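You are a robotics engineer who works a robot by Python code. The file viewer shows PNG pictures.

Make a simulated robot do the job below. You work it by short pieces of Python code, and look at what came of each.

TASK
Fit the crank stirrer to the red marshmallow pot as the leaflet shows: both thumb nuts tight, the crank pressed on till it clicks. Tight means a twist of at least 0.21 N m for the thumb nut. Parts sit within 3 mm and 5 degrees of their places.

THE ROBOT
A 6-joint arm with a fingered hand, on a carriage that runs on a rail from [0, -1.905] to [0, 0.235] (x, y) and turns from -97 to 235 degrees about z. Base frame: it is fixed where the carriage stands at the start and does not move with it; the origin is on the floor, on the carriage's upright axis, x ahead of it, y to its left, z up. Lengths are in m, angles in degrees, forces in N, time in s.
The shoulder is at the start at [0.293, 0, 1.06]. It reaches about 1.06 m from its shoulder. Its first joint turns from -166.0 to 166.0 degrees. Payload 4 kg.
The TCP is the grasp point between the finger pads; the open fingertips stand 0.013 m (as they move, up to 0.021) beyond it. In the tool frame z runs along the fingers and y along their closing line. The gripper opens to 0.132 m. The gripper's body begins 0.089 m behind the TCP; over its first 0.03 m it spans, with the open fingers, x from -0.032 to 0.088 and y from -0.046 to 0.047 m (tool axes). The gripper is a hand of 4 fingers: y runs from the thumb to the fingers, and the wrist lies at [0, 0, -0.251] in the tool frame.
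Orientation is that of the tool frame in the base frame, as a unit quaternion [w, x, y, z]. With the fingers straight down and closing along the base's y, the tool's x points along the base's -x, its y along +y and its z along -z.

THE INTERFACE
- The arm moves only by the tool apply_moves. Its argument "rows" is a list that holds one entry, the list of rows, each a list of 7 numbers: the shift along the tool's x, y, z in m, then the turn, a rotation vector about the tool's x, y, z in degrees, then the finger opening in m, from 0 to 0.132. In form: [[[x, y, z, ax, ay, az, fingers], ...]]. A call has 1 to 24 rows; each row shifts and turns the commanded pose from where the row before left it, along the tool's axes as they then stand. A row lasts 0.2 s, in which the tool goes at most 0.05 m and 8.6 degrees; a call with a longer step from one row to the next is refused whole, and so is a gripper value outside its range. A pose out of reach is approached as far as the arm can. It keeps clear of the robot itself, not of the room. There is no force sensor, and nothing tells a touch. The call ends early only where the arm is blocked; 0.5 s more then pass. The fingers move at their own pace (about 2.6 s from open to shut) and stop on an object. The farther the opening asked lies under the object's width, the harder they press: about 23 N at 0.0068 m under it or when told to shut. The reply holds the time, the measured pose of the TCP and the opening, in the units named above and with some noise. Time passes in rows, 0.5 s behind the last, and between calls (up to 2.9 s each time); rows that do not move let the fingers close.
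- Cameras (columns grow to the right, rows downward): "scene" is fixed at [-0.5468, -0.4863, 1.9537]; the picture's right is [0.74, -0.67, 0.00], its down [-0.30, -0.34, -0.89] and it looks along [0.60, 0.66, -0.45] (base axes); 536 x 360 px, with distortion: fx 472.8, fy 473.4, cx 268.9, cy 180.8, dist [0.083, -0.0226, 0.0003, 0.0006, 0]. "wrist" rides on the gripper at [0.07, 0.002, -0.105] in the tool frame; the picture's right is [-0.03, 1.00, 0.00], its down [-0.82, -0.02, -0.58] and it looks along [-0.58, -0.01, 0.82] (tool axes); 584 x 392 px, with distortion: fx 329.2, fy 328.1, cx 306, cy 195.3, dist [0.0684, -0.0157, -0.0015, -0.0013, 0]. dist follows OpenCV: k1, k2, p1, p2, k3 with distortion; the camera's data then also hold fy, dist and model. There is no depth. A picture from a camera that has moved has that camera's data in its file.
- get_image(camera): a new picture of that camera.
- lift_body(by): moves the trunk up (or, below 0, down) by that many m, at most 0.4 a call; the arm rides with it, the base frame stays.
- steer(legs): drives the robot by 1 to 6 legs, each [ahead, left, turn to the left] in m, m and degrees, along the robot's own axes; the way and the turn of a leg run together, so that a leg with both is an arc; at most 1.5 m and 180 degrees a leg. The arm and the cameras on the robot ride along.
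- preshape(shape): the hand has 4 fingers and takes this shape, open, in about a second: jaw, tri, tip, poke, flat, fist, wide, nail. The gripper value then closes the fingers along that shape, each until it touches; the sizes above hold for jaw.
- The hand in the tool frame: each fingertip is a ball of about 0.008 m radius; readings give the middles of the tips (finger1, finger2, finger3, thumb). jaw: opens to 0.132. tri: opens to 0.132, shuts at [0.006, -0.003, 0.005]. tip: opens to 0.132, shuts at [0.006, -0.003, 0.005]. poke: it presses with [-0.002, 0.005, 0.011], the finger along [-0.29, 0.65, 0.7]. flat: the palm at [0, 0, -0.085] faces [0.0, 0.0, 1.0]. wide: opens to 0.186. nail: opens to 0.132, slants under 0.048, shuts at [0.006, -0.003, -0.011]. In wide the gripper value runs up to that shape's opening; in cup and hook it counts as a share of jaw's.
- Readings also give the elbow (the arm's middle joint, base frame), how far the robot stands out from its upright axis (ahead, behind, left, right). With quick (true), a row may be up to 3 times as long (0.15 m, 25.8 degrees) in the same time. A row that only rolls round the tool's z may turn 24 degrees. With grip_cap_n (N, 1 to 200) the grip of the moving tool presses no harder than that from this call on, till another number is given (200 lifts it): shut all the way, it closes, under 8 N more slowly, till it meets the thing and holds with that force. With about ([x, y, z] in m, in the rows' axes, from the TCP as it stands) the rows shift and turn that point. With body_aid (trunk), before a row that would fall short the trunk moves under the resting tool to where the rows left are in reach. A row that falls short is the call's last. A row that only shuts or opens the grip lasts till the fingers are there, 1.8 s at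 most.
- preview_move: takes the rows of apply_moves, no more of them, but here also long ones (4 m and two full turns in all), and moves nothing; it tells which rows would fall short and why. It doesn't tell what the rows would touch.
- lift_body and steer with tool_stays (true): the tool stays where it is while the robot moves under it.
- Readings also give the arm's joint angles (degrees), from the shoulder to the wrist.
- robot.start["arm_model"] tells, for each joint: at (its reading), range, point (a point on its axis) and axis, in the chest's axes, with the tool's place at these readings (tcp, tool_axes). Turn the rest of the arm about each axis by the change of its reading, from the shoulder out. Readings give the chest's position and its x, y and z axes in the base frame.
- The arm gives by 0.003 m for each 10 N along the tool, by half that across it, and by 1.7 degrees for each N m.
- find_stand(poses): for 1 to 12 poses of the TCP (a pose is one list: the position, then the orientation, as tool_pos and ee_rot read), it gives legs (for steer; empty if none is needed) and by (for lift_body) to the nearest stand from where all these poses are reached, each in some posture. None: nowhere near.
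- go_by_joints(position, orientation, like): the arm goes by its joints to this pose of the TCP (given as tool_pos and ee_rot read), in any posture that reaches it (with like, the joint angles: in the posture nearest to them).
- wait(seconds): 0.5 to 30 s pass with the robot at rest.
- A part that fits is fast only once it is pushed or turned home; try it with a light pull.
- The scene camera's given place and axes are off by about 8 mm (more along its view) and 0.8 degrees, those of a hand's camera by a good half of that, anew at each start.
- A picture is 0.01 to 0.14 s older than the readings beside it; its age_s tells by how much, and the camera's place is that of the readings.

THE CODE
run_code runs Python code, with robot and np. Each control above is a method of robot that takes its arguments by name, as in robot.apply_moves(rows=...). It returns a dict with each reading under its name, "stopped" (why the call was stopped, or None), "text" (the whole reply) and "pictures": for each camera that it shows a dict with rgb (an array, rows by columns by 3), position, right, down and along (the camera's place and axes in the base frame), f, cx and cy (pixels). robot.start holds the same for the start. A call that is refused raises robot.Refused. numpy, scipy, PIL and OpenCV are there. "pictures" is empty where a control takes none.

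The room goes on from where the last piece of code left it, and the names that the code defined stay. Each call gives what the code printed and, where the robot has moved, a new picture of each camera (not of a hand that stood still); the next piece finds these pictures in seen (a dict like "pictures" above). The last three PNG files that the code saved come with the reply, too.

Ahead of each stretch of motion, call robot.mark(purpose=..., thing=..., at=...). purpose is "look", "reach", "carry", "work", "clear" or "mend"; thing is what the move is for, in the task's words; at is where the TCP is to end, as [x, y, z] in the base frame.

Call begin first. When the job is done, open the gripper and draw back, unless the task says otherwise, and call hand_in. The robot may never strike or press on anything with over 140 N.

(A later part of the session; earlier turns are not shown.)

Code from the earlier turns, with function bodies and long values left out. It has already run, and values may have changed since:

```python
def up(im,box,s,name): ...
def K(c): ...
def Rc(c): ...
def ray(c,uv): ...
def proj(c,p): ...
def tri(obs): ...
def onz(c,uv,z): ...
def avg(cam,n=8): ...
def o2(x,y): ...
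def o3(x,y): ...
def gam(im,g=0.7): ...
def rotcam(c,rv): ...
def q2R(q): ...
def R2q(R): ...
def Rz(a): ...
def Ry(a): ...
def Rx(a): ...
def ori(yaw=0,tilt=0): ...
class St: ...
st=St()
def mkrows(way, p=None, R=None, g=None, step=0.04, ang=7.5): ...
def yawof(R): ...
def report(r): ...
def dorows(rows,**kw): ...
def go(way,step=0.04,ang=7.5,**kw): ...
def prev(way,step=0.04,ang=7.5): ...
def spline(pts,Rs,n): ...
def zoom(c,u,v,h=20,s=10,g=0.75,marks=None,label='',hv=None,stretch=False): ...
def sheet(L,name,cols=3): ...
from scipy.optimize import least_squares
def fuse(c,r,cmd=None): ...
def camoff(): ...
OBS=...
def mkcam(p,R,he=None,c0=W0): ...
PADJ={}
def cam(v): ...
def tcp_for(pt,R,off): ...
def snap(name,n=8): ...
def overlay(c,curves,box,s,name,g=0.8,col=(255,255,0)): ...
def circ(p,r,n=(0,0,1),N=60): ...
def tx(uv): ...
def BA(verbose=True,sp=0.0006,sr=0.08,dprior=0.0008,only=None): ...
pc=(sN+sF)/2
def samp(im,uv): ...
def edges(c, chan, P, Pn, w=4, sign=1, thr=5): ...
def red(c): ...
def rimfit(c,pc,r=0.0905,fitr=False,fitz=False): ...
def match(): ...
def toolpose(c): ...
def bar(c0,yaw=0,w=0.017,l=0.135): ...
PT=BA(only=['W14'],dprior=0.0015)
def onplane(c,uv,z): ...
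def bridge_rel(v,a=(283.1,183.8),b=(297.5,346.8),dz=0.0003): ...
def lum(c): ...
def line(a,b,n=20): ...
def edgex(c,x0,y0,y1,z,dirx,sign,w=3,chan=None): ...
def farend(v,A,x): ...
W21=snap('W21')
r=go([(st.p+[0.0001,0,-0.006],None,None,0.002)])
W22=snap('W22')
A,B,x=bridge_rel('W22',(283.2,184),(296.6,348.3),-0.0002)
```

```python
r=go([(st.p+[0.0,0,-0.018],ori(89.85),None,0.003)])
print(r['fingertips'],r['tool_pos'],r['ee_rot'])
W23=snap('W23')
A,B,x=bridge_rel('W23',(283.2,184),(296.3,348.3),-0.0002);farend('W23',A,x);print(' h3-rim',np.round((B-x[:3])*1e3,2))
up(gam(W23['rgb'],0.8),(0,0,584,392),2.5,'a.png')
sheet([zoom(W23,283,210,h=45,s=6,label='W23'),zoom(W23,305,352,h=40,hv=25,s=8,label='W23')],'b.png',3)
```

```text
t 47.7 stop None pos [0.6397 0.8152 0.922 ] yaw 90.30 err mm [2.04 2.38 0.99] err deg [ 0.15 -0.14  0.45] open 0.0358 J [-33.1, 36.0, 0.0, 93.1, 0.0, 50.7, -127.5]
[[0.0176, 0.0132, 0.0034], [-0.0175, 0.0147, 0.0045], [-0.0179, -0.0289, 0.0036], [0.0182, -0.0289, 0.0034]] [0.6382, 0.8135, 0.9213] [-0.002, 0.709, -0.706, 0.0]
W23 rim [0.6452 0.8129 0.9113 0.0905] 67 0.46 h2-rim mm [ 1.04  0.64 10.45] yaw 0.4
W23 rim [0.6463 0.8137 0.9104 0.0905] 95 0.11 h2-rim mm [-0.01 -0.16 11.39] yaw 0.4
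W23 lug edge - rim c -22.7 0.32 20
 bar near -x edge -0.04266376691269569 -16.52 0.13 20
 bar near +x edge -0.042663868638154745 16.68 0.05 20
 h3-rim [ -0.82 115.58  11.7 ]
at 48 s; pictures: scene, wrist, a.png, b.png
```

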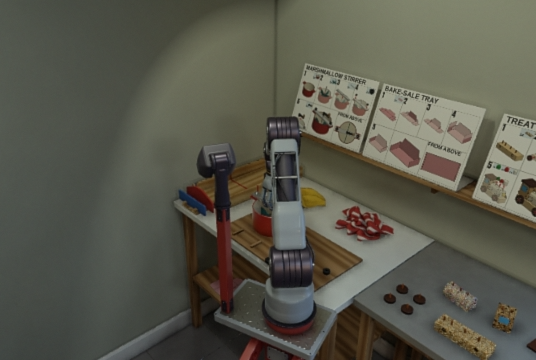

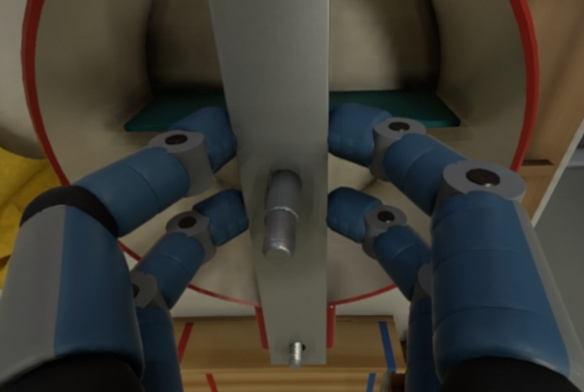

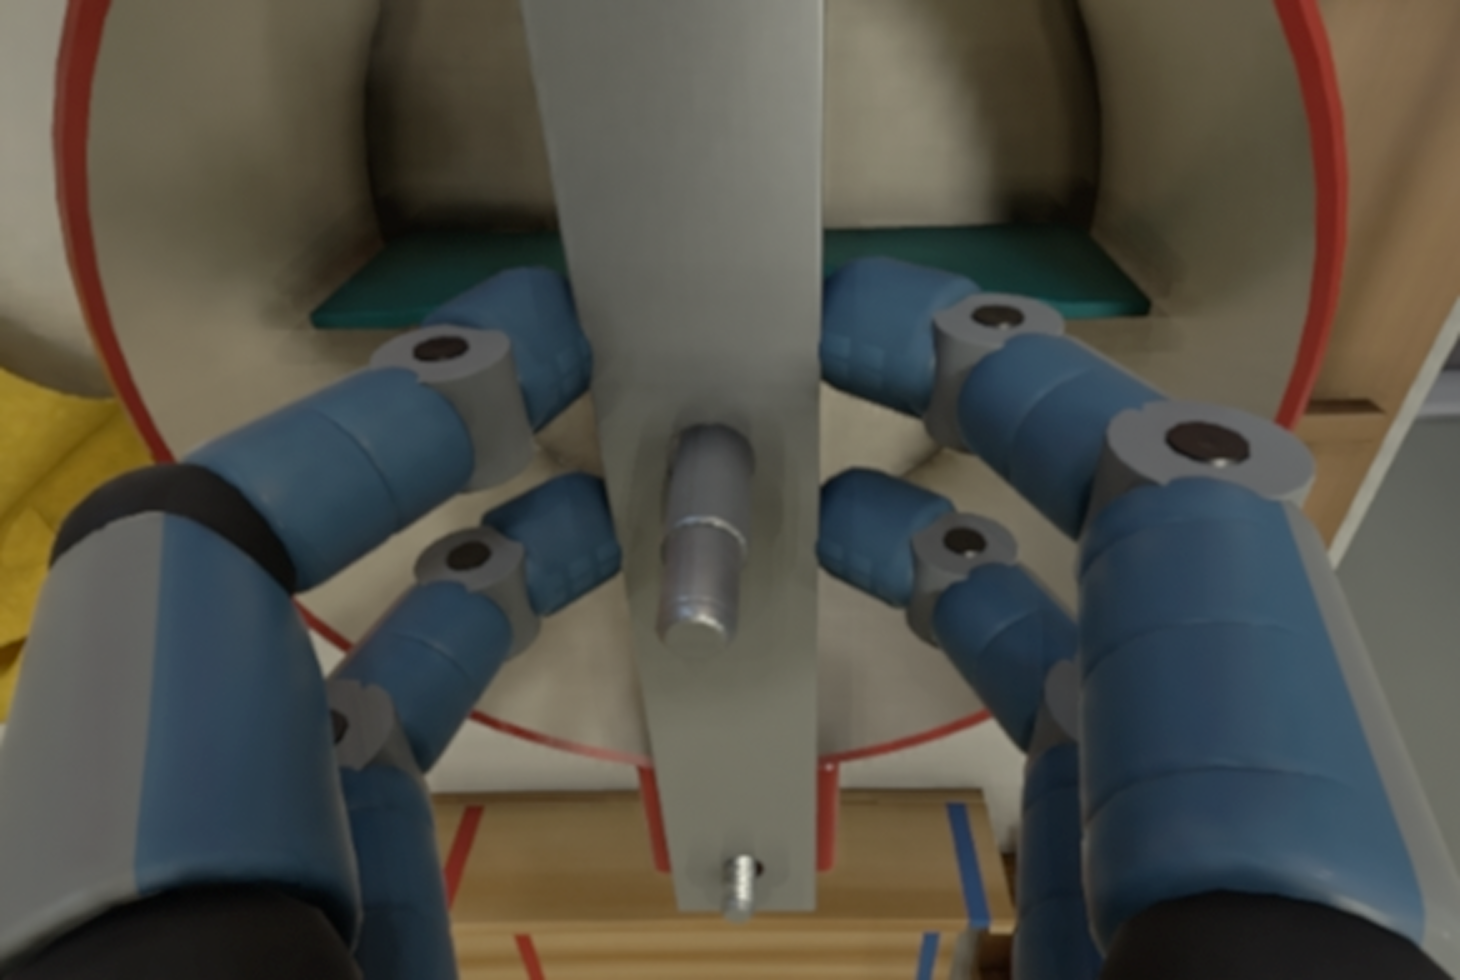

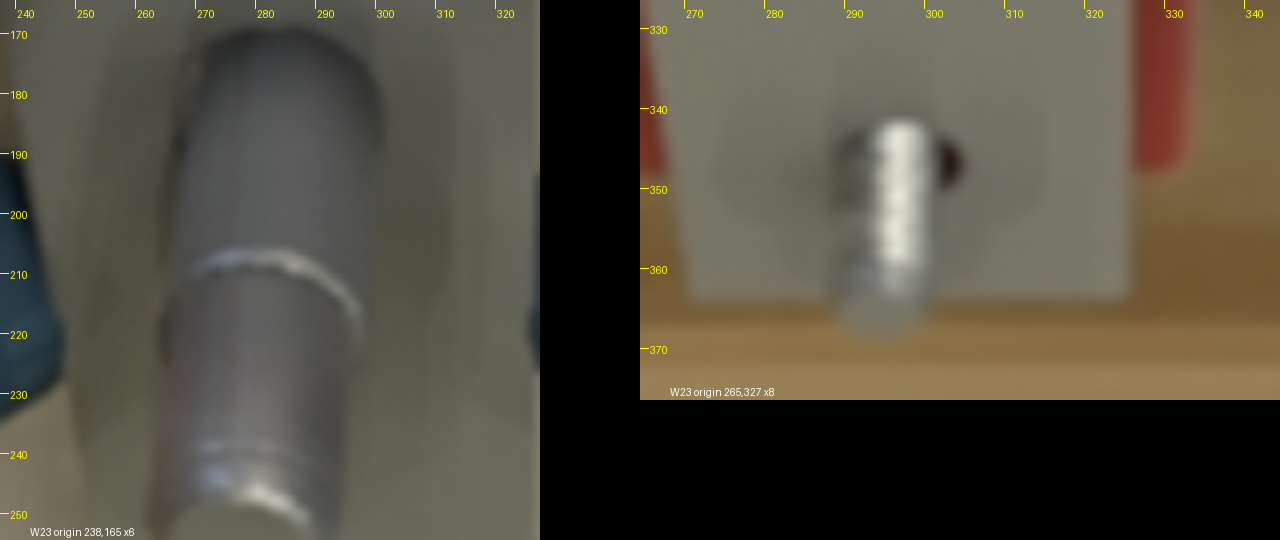

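```python
c=cam('W3');zn=PT['nutB'][2];print(PT['nutB'],PT['nutA'])
for uv in [(2.8,84.3),(8,79.8),(17,79),(27,84),(33.3,92),(34.3,100.5),(28.5,105),(19,104),(8.5,98),(3.3,90.5)]:
    q=onz(c,uv,zn)-onz(c,(18.6,92.2),zn);print(uv,np.round(np.linalg.norm(q)*1e3,1),np.round(np.degrees(np.arctan2(q[1],q[0]))))
robot.mark(purpose='clear',thing='bridge bar',at=[0.63,0.80,0.99])
r=dorows([[0,0,0,0,0,0,0.062]])
W24=snap('W24')
print(r['fingertips'])
sheet([zoom(W24,283,210,h=45,s=6,label='W24'),zoom(W24,305,352,h=40,hv=25,s=8,label='W24')],'b.png',3)
```

```text
[0.5712 0.4386 0.8278] [0.4495 0.6318 0.8294]
(2.8, 84.3) 14.7 -126.0
(8, 79.8) 14.0 -164.0
(17, 79) 15.5 157.0
(27, 84) 16.4 123.0
(33.3, 92) 15.8 91.0
(34.3, 100.5) 15.2 52.0
(28.5, 105) 14.9 12.0
(19, 104) 15.0 -27.0
(8.5, 98) 15.8 -66.0
(3.3, 90.5) 15.4 -97.0
t 49.5 stop None pos [0.6369 0.8154 0.9202] yaw 89.85 err mm [-0.81  2.53 -0.83] err deg [ 0.13 -0.14 -0.  ] open 0.0629 J [-33.1, 36.1, 0.0, 93.3, 0.0, 50.4, -127.0]
[[0.0184, 0.0373, 0.0048], [-0.0175, 0.0387, 0.0053], [-0.0174, -0.0386, 0.0049], [0.0173, -0.0401, 0.0052]]
at 49 s; pictures: scene, wrist, b.png
```

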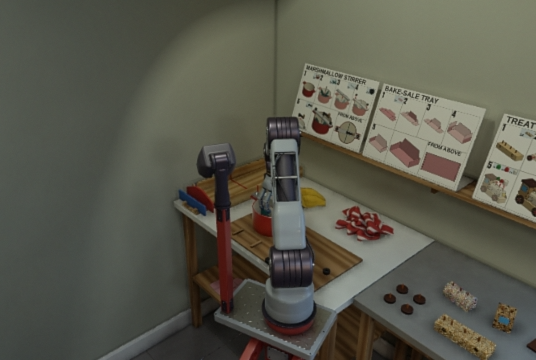

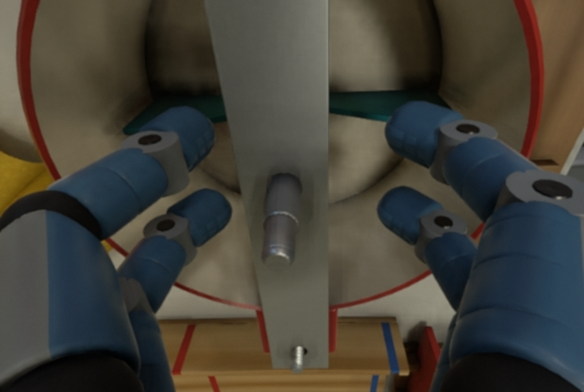

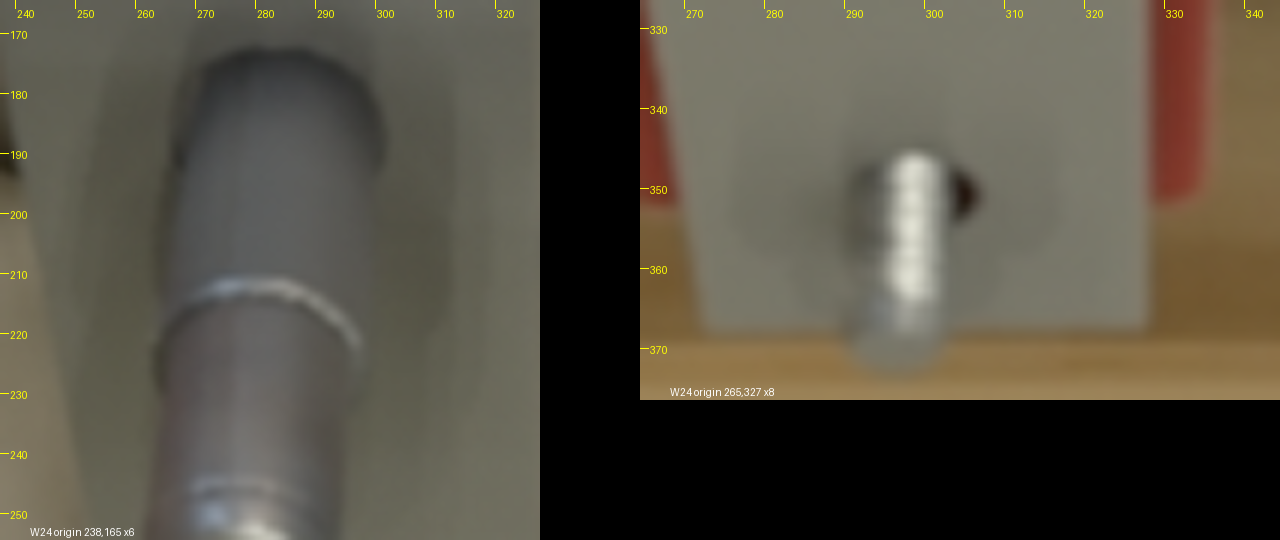

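```python
robot.mark(purpose='reach',thing='thumb nut',at=[0.45,0.632,0.828])
p0=st.p.copy()
pts=[p0,p0+[0,0,0.04],p0+[-0.012,-0.011,0.07],[0.56,0.74,0.995],[0.475,0.655,0.955],[0.452,0.632,0.905]]
Rs=[st.R,st.R,ori(92),ori(105),ori(120),ori(125)]
way=[(p,R,0.062 if i<4 else 0.05,0.04) for i,(p,R) in enumerate(spline(pts,Rs,14))]
rows=mkrows(way,ang=8.5)[0];t=robot.preview_move(rows=[rows])['text'];print(len(rows),t)
r=dorows(rows)
W25=snap('W25')
up(gam(W25['rgb'],0.7),(0,0,584,392),2.5,'a.png')
u=proj(cam('W25'),PT['nutA'])[0];print(u)
sheet([zoom(W25,*u,h=50,s=9,g=0.6)],'b.png')
```

```text
14 every row is in reach
fingertips at the last pose, as now bent (base frame): [[0.432, 0.597, 0.899], [0.41, 0.626, 0.899], [0.474, 0.671, 0.899], [0.496, 0.642, 0.899]]
t 52.8 stop None pos [0.4533 0.6348 0.9047] yaw 124.98 err mm [ 1.29  2.82 -0.27] err deg [ 0.04 -0.01 -0.02] open 0.0499 J [-39.4, 12.1, 0.0, 139.2, -0.1, 28.6, -155.8]
[310.8111 112.7748]
at 53 s; pictures: scene, wrist, a.png, b.png
```

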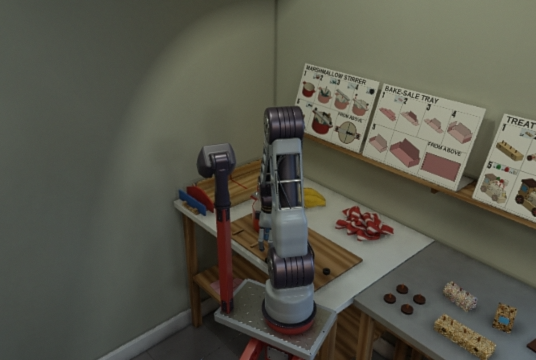

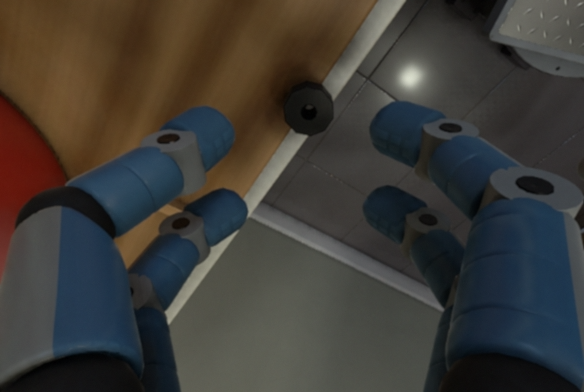

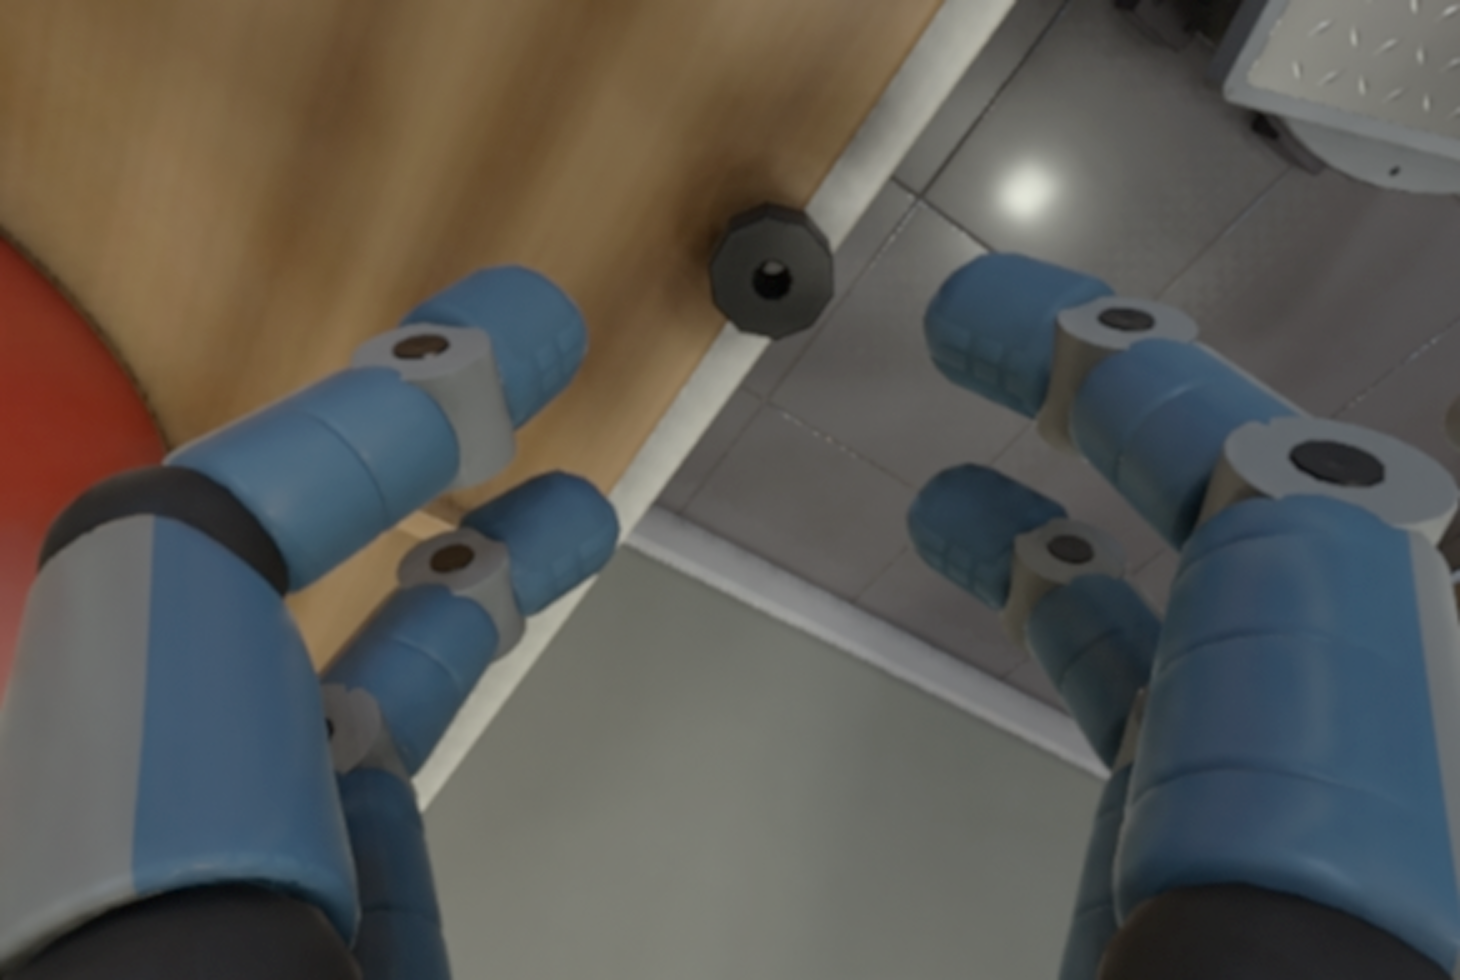

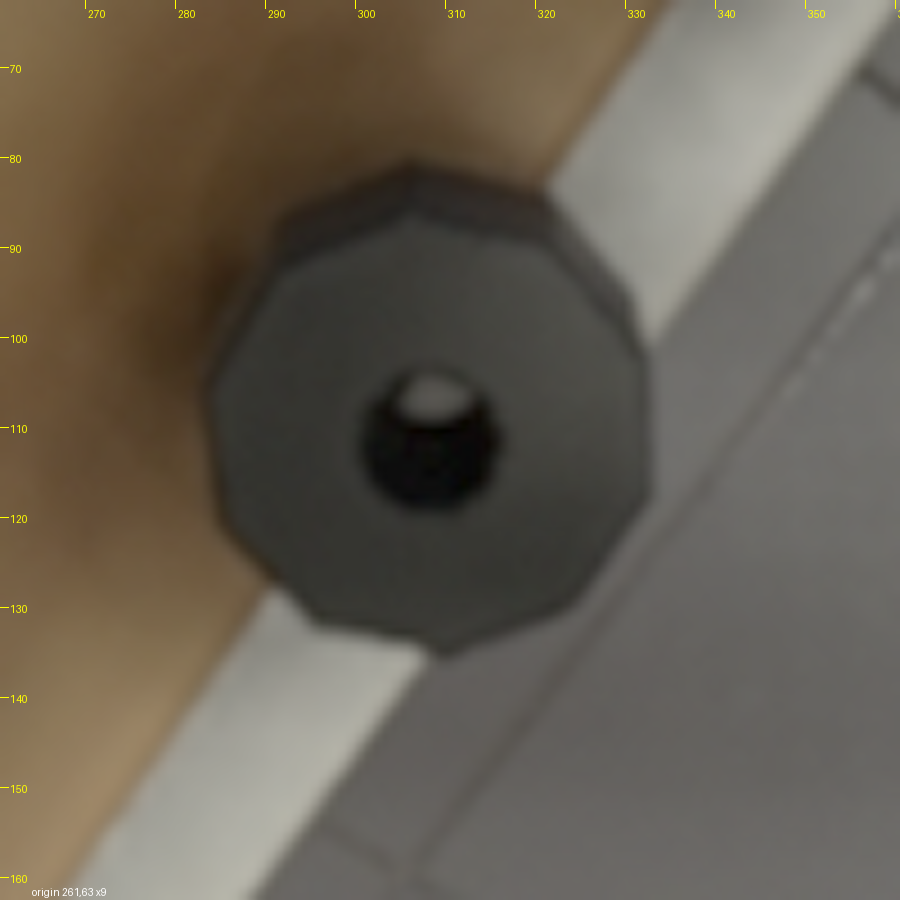

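```python
OBS['nutA']['W25']=(308.3,111.5)
PT=BA(only=['W25'],dprior=0.0015)
c=cam('W25');n=PT['nutA']
V=[(306.3,86.2),(321.3,89.8),(332.5,102.3),(333.3,117.5),(324.5,130),(310,135.8),(295.3,132),(285,120.5),(283.3,105.5),(292,92.5)]
Q=np.array([onz(c,v,n[2]) for v in V]);print(Q.mean(0),np.round(np.linalg.norm(Q-Q.mean(0),axis=1)*1e3,1),np.round(np.degrees(np.arctan2(*(Q-Q.mean(0))[:,1::-1].T))))
def below(c,P,uv):
    return least_squares(lambda h:proj(c,P-np.array([0,0,h[0]]))[0]-uv,[0.01],x_scale=0.001).x[0]
print('side',below(c,Q[0],(306.3,80)),'hole',below(c,onz(c,(308.5,119.6),n[2]),(308.8,109.7)),'hole d',np.linalg.norm(onz(c,(300.6,111.5),n[2])-onz(c,(316.2,111.5),n[2])))
print('board edge',onz(c,(321,84),0.8095),onz(c,(290,128.5),0.8095))
print(PADJ['W25'][0]-st.p)
```

```text
cost 20.216617245559263 HE p [ 0.0708  0.0039 -0.1061] +- [0.6237 0.4276 2.0757] dr [ 0.4807 -0.3596  0.0789] +- [0.0983 0.0905 0.0761] disc [ 0.0277  0.0688 -0.0163]
nutA [0.4508 0.6323 0.8283] {'W0': [-0.0, 0.1], 'W1': [0.1, -0.1], 'W25': [0.0, -0.0]}
W25 [-0.05 -0.05 -0.01] [-0.  0.  0.] vs cmd [ 0.58  1.09 -0.83]
[0.4507 0.6325 0.8283] [14.5 14.4 14.6 14.8 14.7 14.9 14.7 14.6 14.6 14.2] [ -52.  -86. -124. -160.  164.  128.   92.   55.   19.  -17.]
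side 0.011103931116857212 hole 0.01536300459494493 hole d 0.008926527716139616
board edge [0.4499 0.6201 0.8095] [0.4503 0.6547 0.8095]
[ 0.0006  0.0011 -0.0008]
at 53 s; pictures: none, as the robot has not moved
```

```python
nA=onz(cam('W25'),(308.3,111.3),0.8275);print(nA)
tgt=nA+[-0.0004,-0.0011,0.0007]
r=go([(tgt+[0,0,0.016],None,0.028,0.016),(tgt,None,0.028,0.008)])
print(r['fingertips'],r['tool_pos'])
W26=snap('W26')
ct=mkcam(np.zeros(3),np.eye(3));ct['rgb']=W26['rgb']
overlay(ct,[circ([0,0,0],0.0146),circ([0,0,0],0.0045),[[0,0,0]]],(190,90,420,260),6,'a.png',g=0.6)
```

```text
[0.4507 0.6325 0.8275]
t 54.4 stop None pos [0.451  0.6336 0.8269] yaw 125.06 err mm [ 0.72  2.17 -1.31] err deg [-0.06 -0.08  0.06] open 0.0275 J [-39.6, 23.9, 0.0, 141.3, -0.2, 14.9, -155.5]
[[0.0173, 0.0218, 0.0053], [-0.0186, 0.0216, 0.0052], [-0.018, -0.0219, 0.0051], [0.0185, -0.0224, 0.0047]] [0.4507, 0.6325, 0.8267]
at 54 s; pictures: scene, wrist, a.png
```

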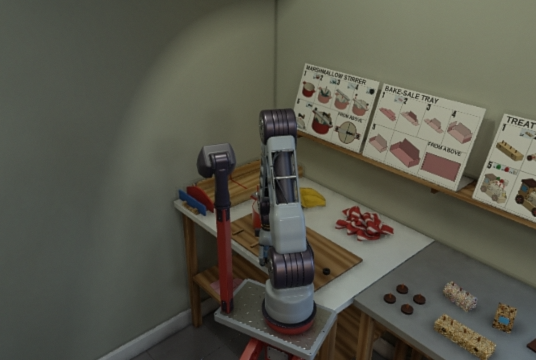

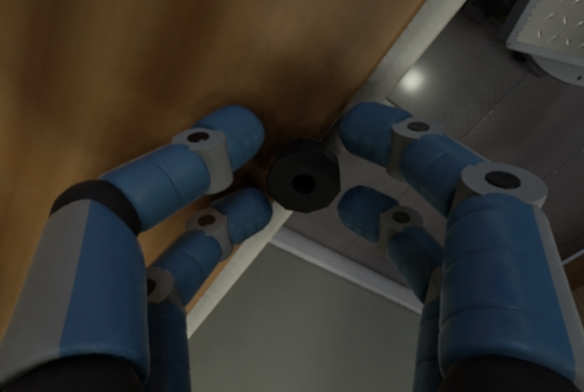

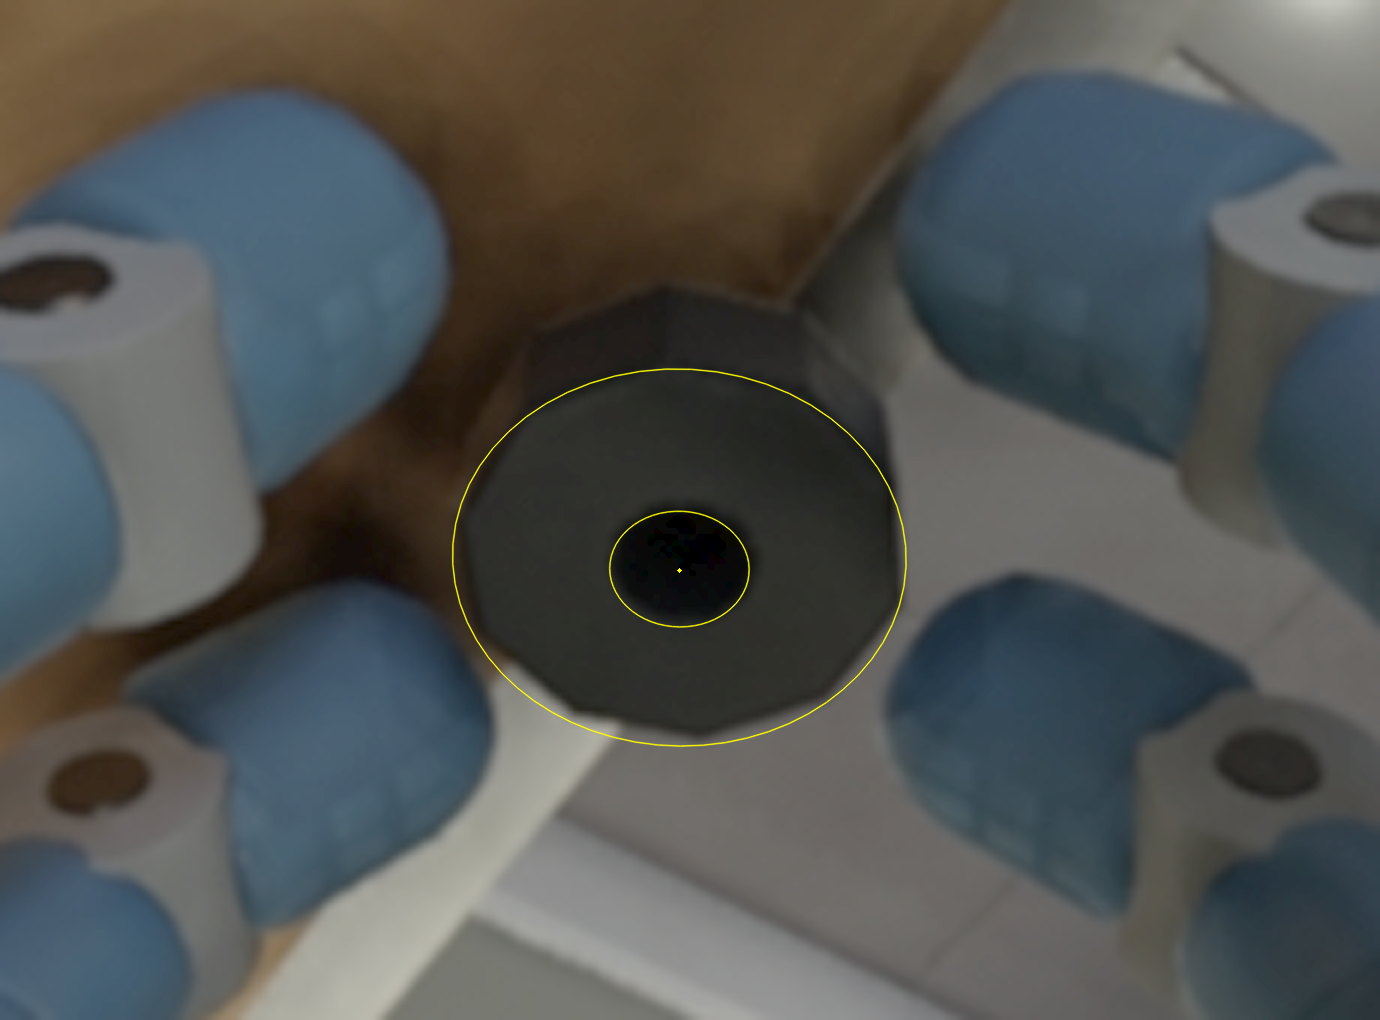

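```python
print(tri([(cam('W25'),(308.3,111.4)),(cam('W26'),(303.3,183.4))]))
r=dorows([[0,0,0,0,0,0,0.0]],grip_cap_n=7)
print(r['fingertips'])
r=dorows([[0,0,0,0,0,0,0.0]]*3,grip_cap_n=200)
print(r['fingertips'],r['tool_pos'])
W27=snap('W27')
ct=mkcam(np.zeros(3),np.eye(3));ct['rgb']=W27['rgb']
overlay(ct,[circ([0,0,0],0.0146),circ([0,0,0],0.0045),[[0,0,0]]],(190,90,420,260),6,'a.png',g=0.6)
```

```text
(array([0.45  , 0.6336, 0.8244]), [array([-0.1, -0. ]), array([0.1, 0. ])])
t 56.2 stop None pos [0.4511 0.6337 0.8272] yaw 125.06 err mm [ 0.78  2.27 -0.98] err deg [-0.01 -0.11  0.06] open 0.0037 J [-39.6, 23.8, 0.0, 141.3, -0.2, 14.9, -155.5]
[[0.0181, 0.0068, 0.0039], [-0.0172, 0.0085, 0.0043], [-0.0177, -0.01, 0.0054], [0.0186, -0.0068, 0.0031]]
t 57.3 stop None pos [0.4511 0.6337 0.8272] yaw 125.05 err mm [ 0.79  2.27 -0.98] err deg [-0.01 -0.11  0.05] open 0.0 J [-39.6, 23.8, 0.0, 141.3, -0.2, 14.9, -155.5]
[[0.018, 0.0047, 0.0045], [-0.0184, 0.001, 0.0024], [-0.0177, -0.0041, 0.0033], [0.02, 0.0004, 0.0024]] [0.4508, 0.6326, 0.827]
at 57 s; pictures: scene, wrist, a.png
```

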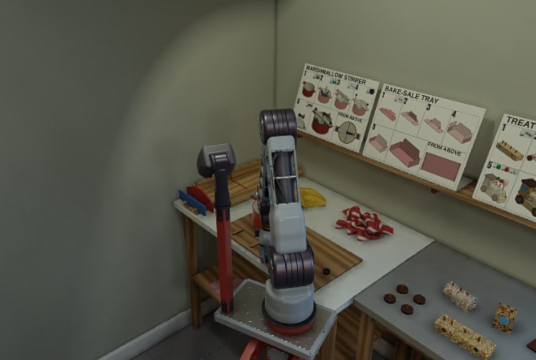

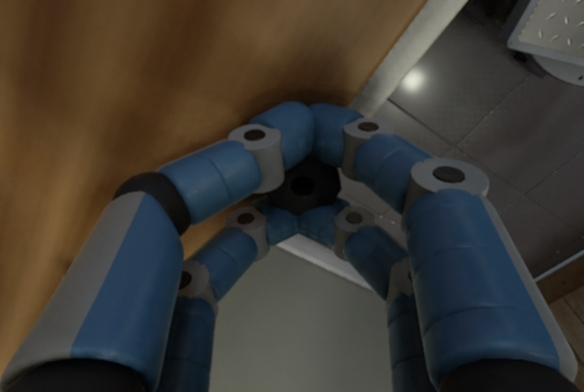

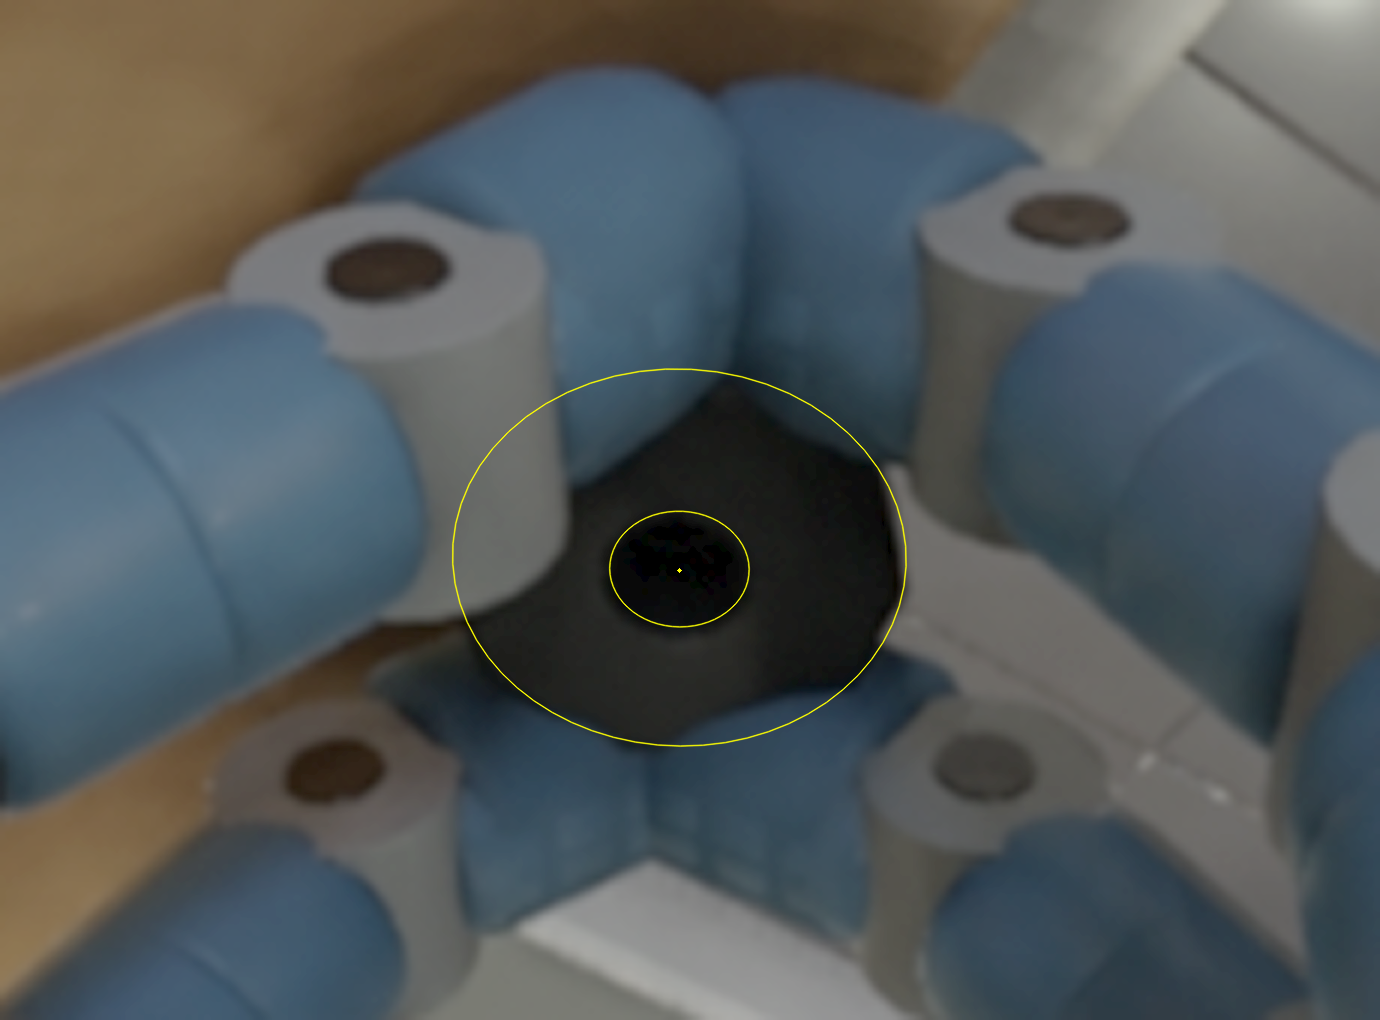

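```python
robot.mark(purpose='carry',thing='thumb nut',at=[0.645,0.93,0.938])
p0=st.p.copy()
r=go([(p0+[0.012,0.003,0.0015],None,None,0.006),(p0+[0.018,0.007,0.010],None,None,0.006)])
print(r['fingertips'],r['tool_pos'])
W28=snap('W28')
ct=mkcam(np.zeros(3),np.eye(3));ct['rgb']=W28['rgb']
overlay(ct,[circ([0,0,0],0.0146),circ([0,0,0],0.0045),[[0,0,0]]],(190,90,420,260),6,'a.png',g=0.6)
```

```text
t 58.9 stop None pos [0.4696 0.6403 0.8367] yaw 124.96 err mm [ 1.32  1.92 -1.54] err deg [ 0.04 -0.13 -0.04] open 0.0 J [-37.8, 23.3, 0.0, 138.7, -0.1, 18.0, -157.4]
[[0.0184, 0.0063, 0.0062], [-0.0184, 0.001, 0.0024], [-0.0179, -0.005, 0.0056], [0.0211, 0.0012, 0.002]] [0.4694, 0.6408, 0.8381]
at 59 s; pictures: scene, wrist, a.png
```

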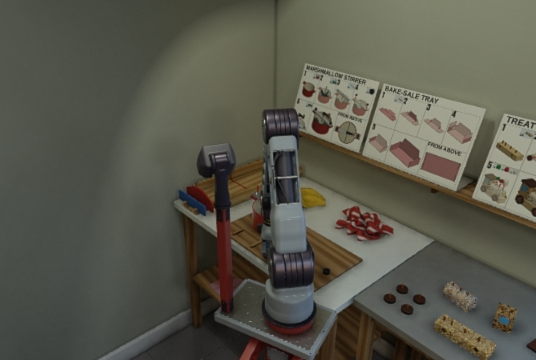

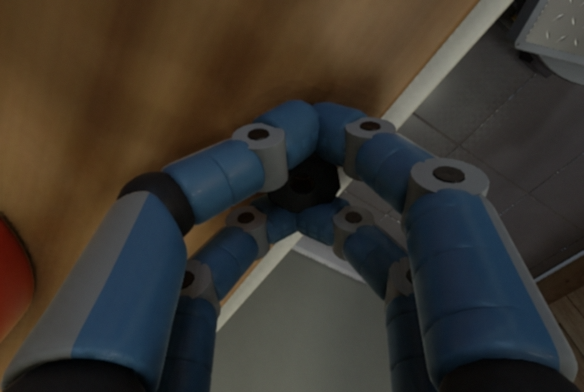

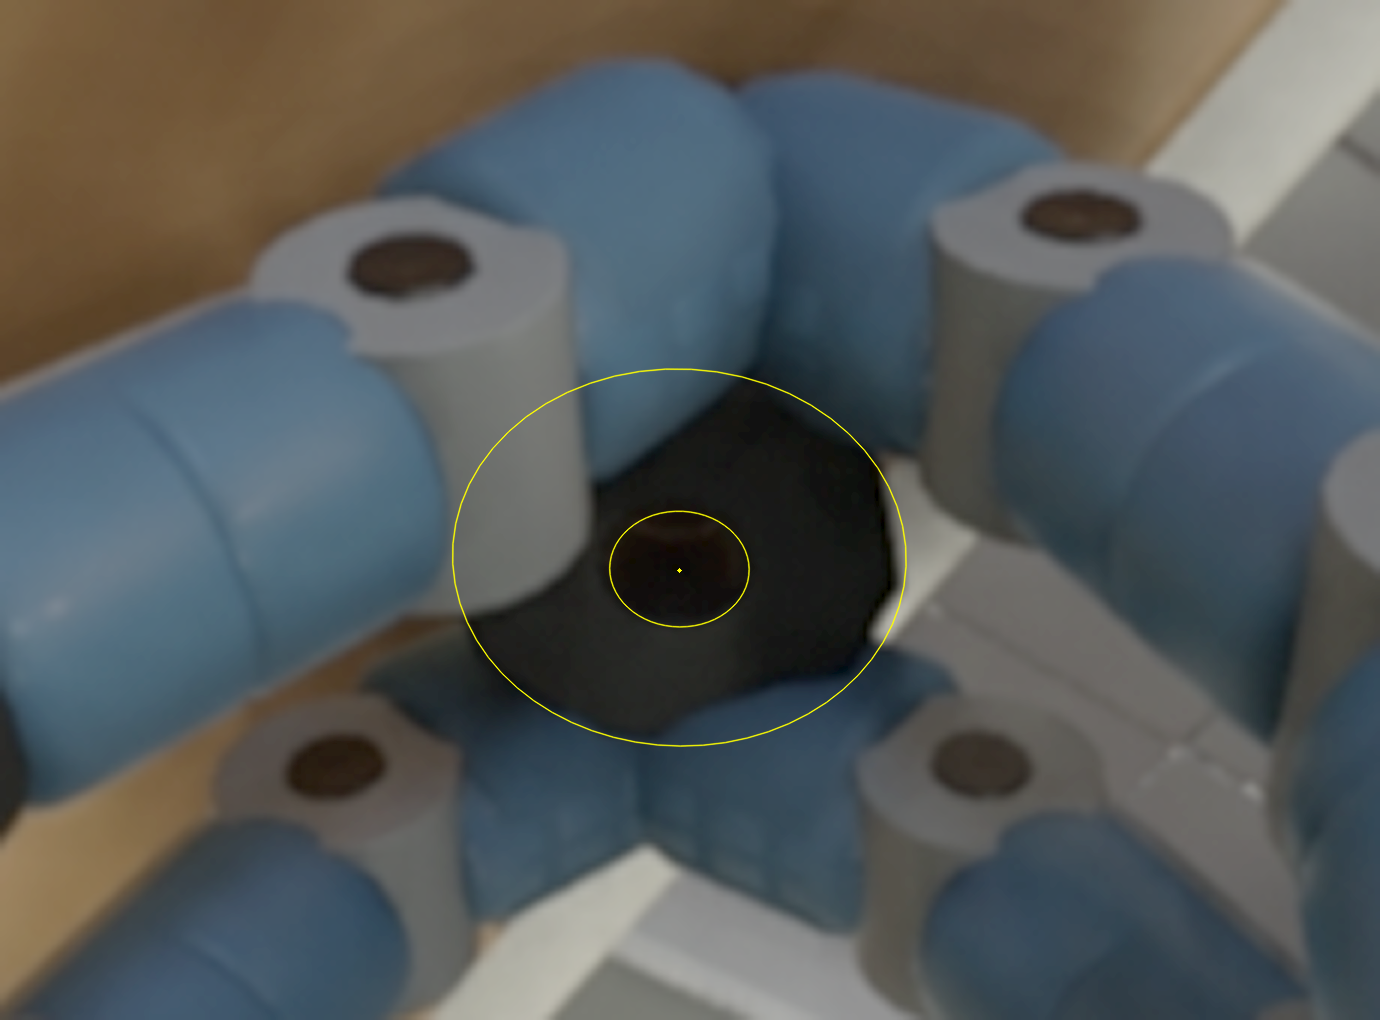

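```python
def favg(cam,n=20):
    L=[robot.get_image(camera=cam)['pictures'][cam] for i in range(n)]
    c=dict(L[-1]); c['rgb']=np.mean([l['rgb'].astype(np.float32) for l in L],0);return c
Wf=favg('wrist',24)
def zs(c,u,v,h=45,s=7,hi=50,label=''):
    c=dict(c);c['rgb']=np.clip(c['rgb'].astype(np.float32)*255/hi,0,255);return zoom(c,u,v,h=h,s=s,g=0.8,label=label)
sheet([zs(W26,303,180,label='W26'),zs(W27,303,180,label='W27'),zs(Wf,303,180,label='now')],'a.png',2)
```

```text
at 59 s; pictures: a.png
```

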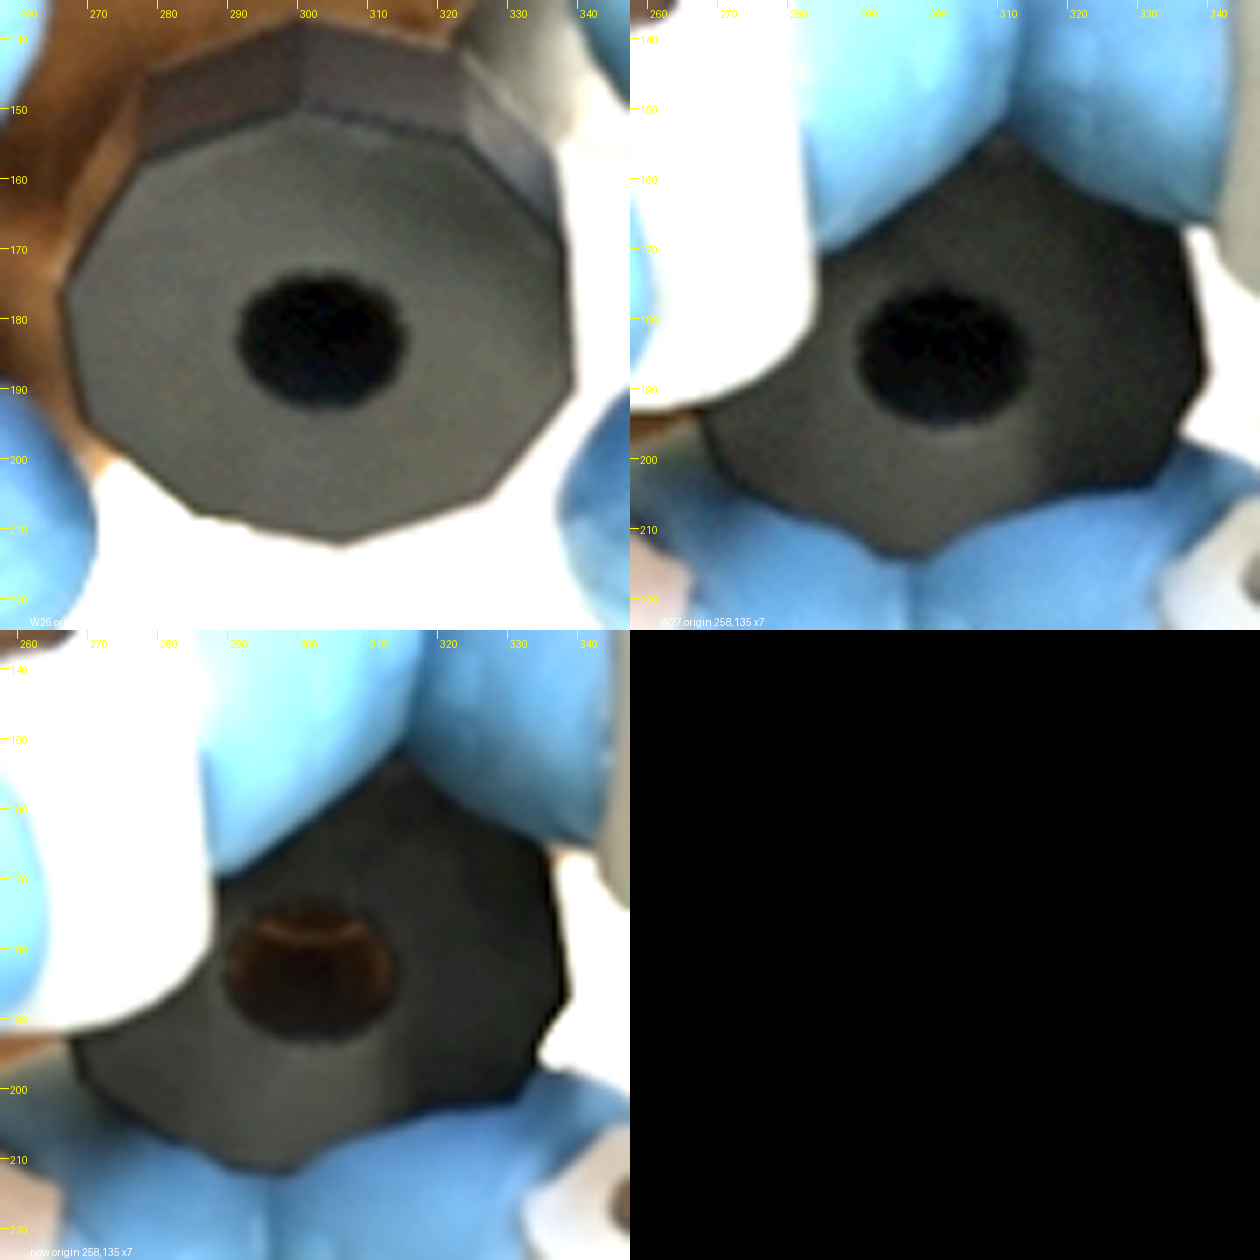

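```python
r=go([(st.p+[0.006,0.006,0.0],None,None,0.004)],grip_cap_n=10)
print(r['fingertips'],r['tool_pos'])
W29=snap('W29');Wf=favg('wrist',16)
sheet([zs(Wf,303,180,label='now'),zoom(Wf,303,170,h=90,s=3.5,g=0.6)],'a.png',2)
```

```text
t 59.9 stop None pos [0.4747 0.6461 0.8368] yaw 125.03 err mm [ 0.42  1.67 -1.4 ] err deg [ 0.04 -0.05  0.03] open 0.0 J [-37.4, 23.8, 0.0, 137.3, -0.1, 18.8, -157.7]
[[0.0184, 0.0063, 0.0062], [-0.0178, 0.0011, 0.003], [-0.0179, -0.005, 0.0056], [0.0213, -0.0006, 0.0032]] [0.4759, 0.6456, 0.8366]
at 60 s; pictures: scene, wrist, a.png
```

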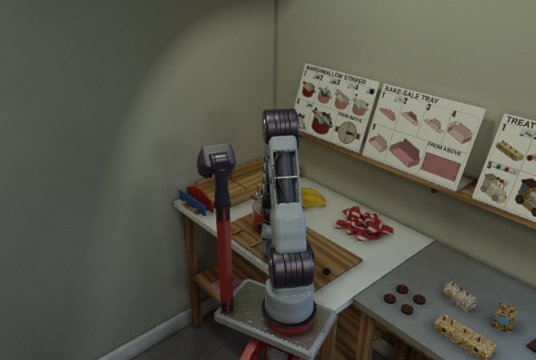

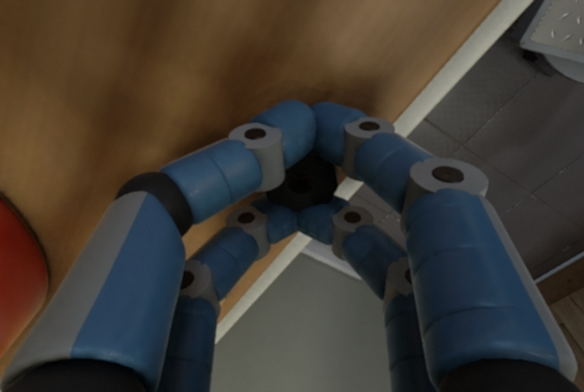

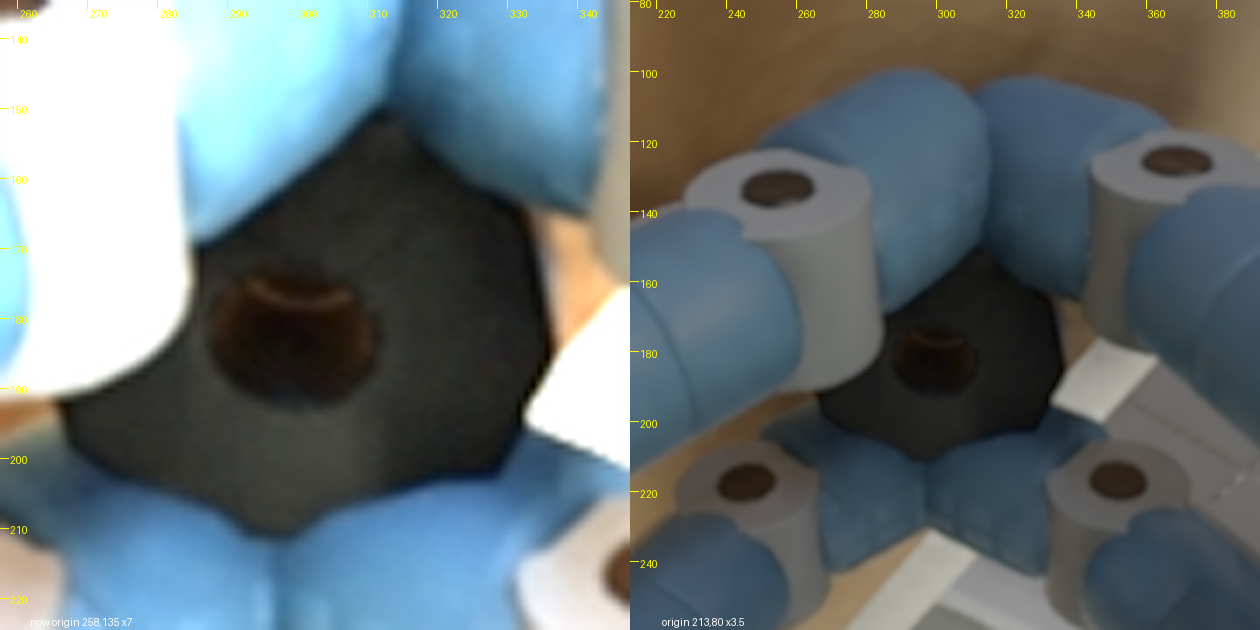

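```python
p0=st.p.copy();SF=np.array([0.6450,0.9298,0.931])
Rf=ori(133);t1=SF-Rf@np.array([0.025,-0.055,0]);t1[2]=0.965;print(t1)
pts=[p0,p0+[0.002,0.008,0.05],[0.49,0.70,0.945],[0.535,0.81,0.972],t1]
Rs=[st.R,st.R,ori(126),ori(130),Rf]
way=[(p,R,None,0.03) for p,R in spline(pts,Rs,16)]
rows=mkrows(way,ang=8.5)[0];t=robot.preview_move(rows=[rows])['text'];print(len(rows),t)
r=dorows(rows)
print(r['fingertips'],r['tool_pos'])
W30=snap('W30');Wf=favg('wrist',16)
up(gam(W30['rgb'],0.7),(0,0,584,392),2.5,'a.png')
u=proj(cam('W30'),SF)[0];print(u)
sheet([zs(Wf,303,180,label='now'),zoom(W30,*u,h=35,s=9)],'b.png',2)
```

```text
[0.5877 0.9106 0.965 ]
16 every row is in reach
fingertips at the last pose, as now bent (base frame): [[0.596, 0.895, 0.958], [0.575, 0.925, 0.961], [0.579, 0.929, 0.959], [0.603, 0.898, 0.961]]
t 63.7 stop None pos [0.587  0.9135 0.9648] yaw 132.83 err mm [-0.74  2.93 -0.19] err deg [-0.04 -0.2  -0.17] open 0.0 J [-41.9, 40.1, 0.0, 78.1, -0.2, 61.8, -161.2]
[[0.0179, 0.0055, 0.0067], [-0.0178, 0.0011, 0.003], [-0.0174, -0.0064, 0.0051], [0.0215, -0.0006, 0.0038]] [0.5866, 0.9114, 0.9648]
[171.6541  88.9491]
at 64 s; pictures: scene, wrist, a.png, b.png
```

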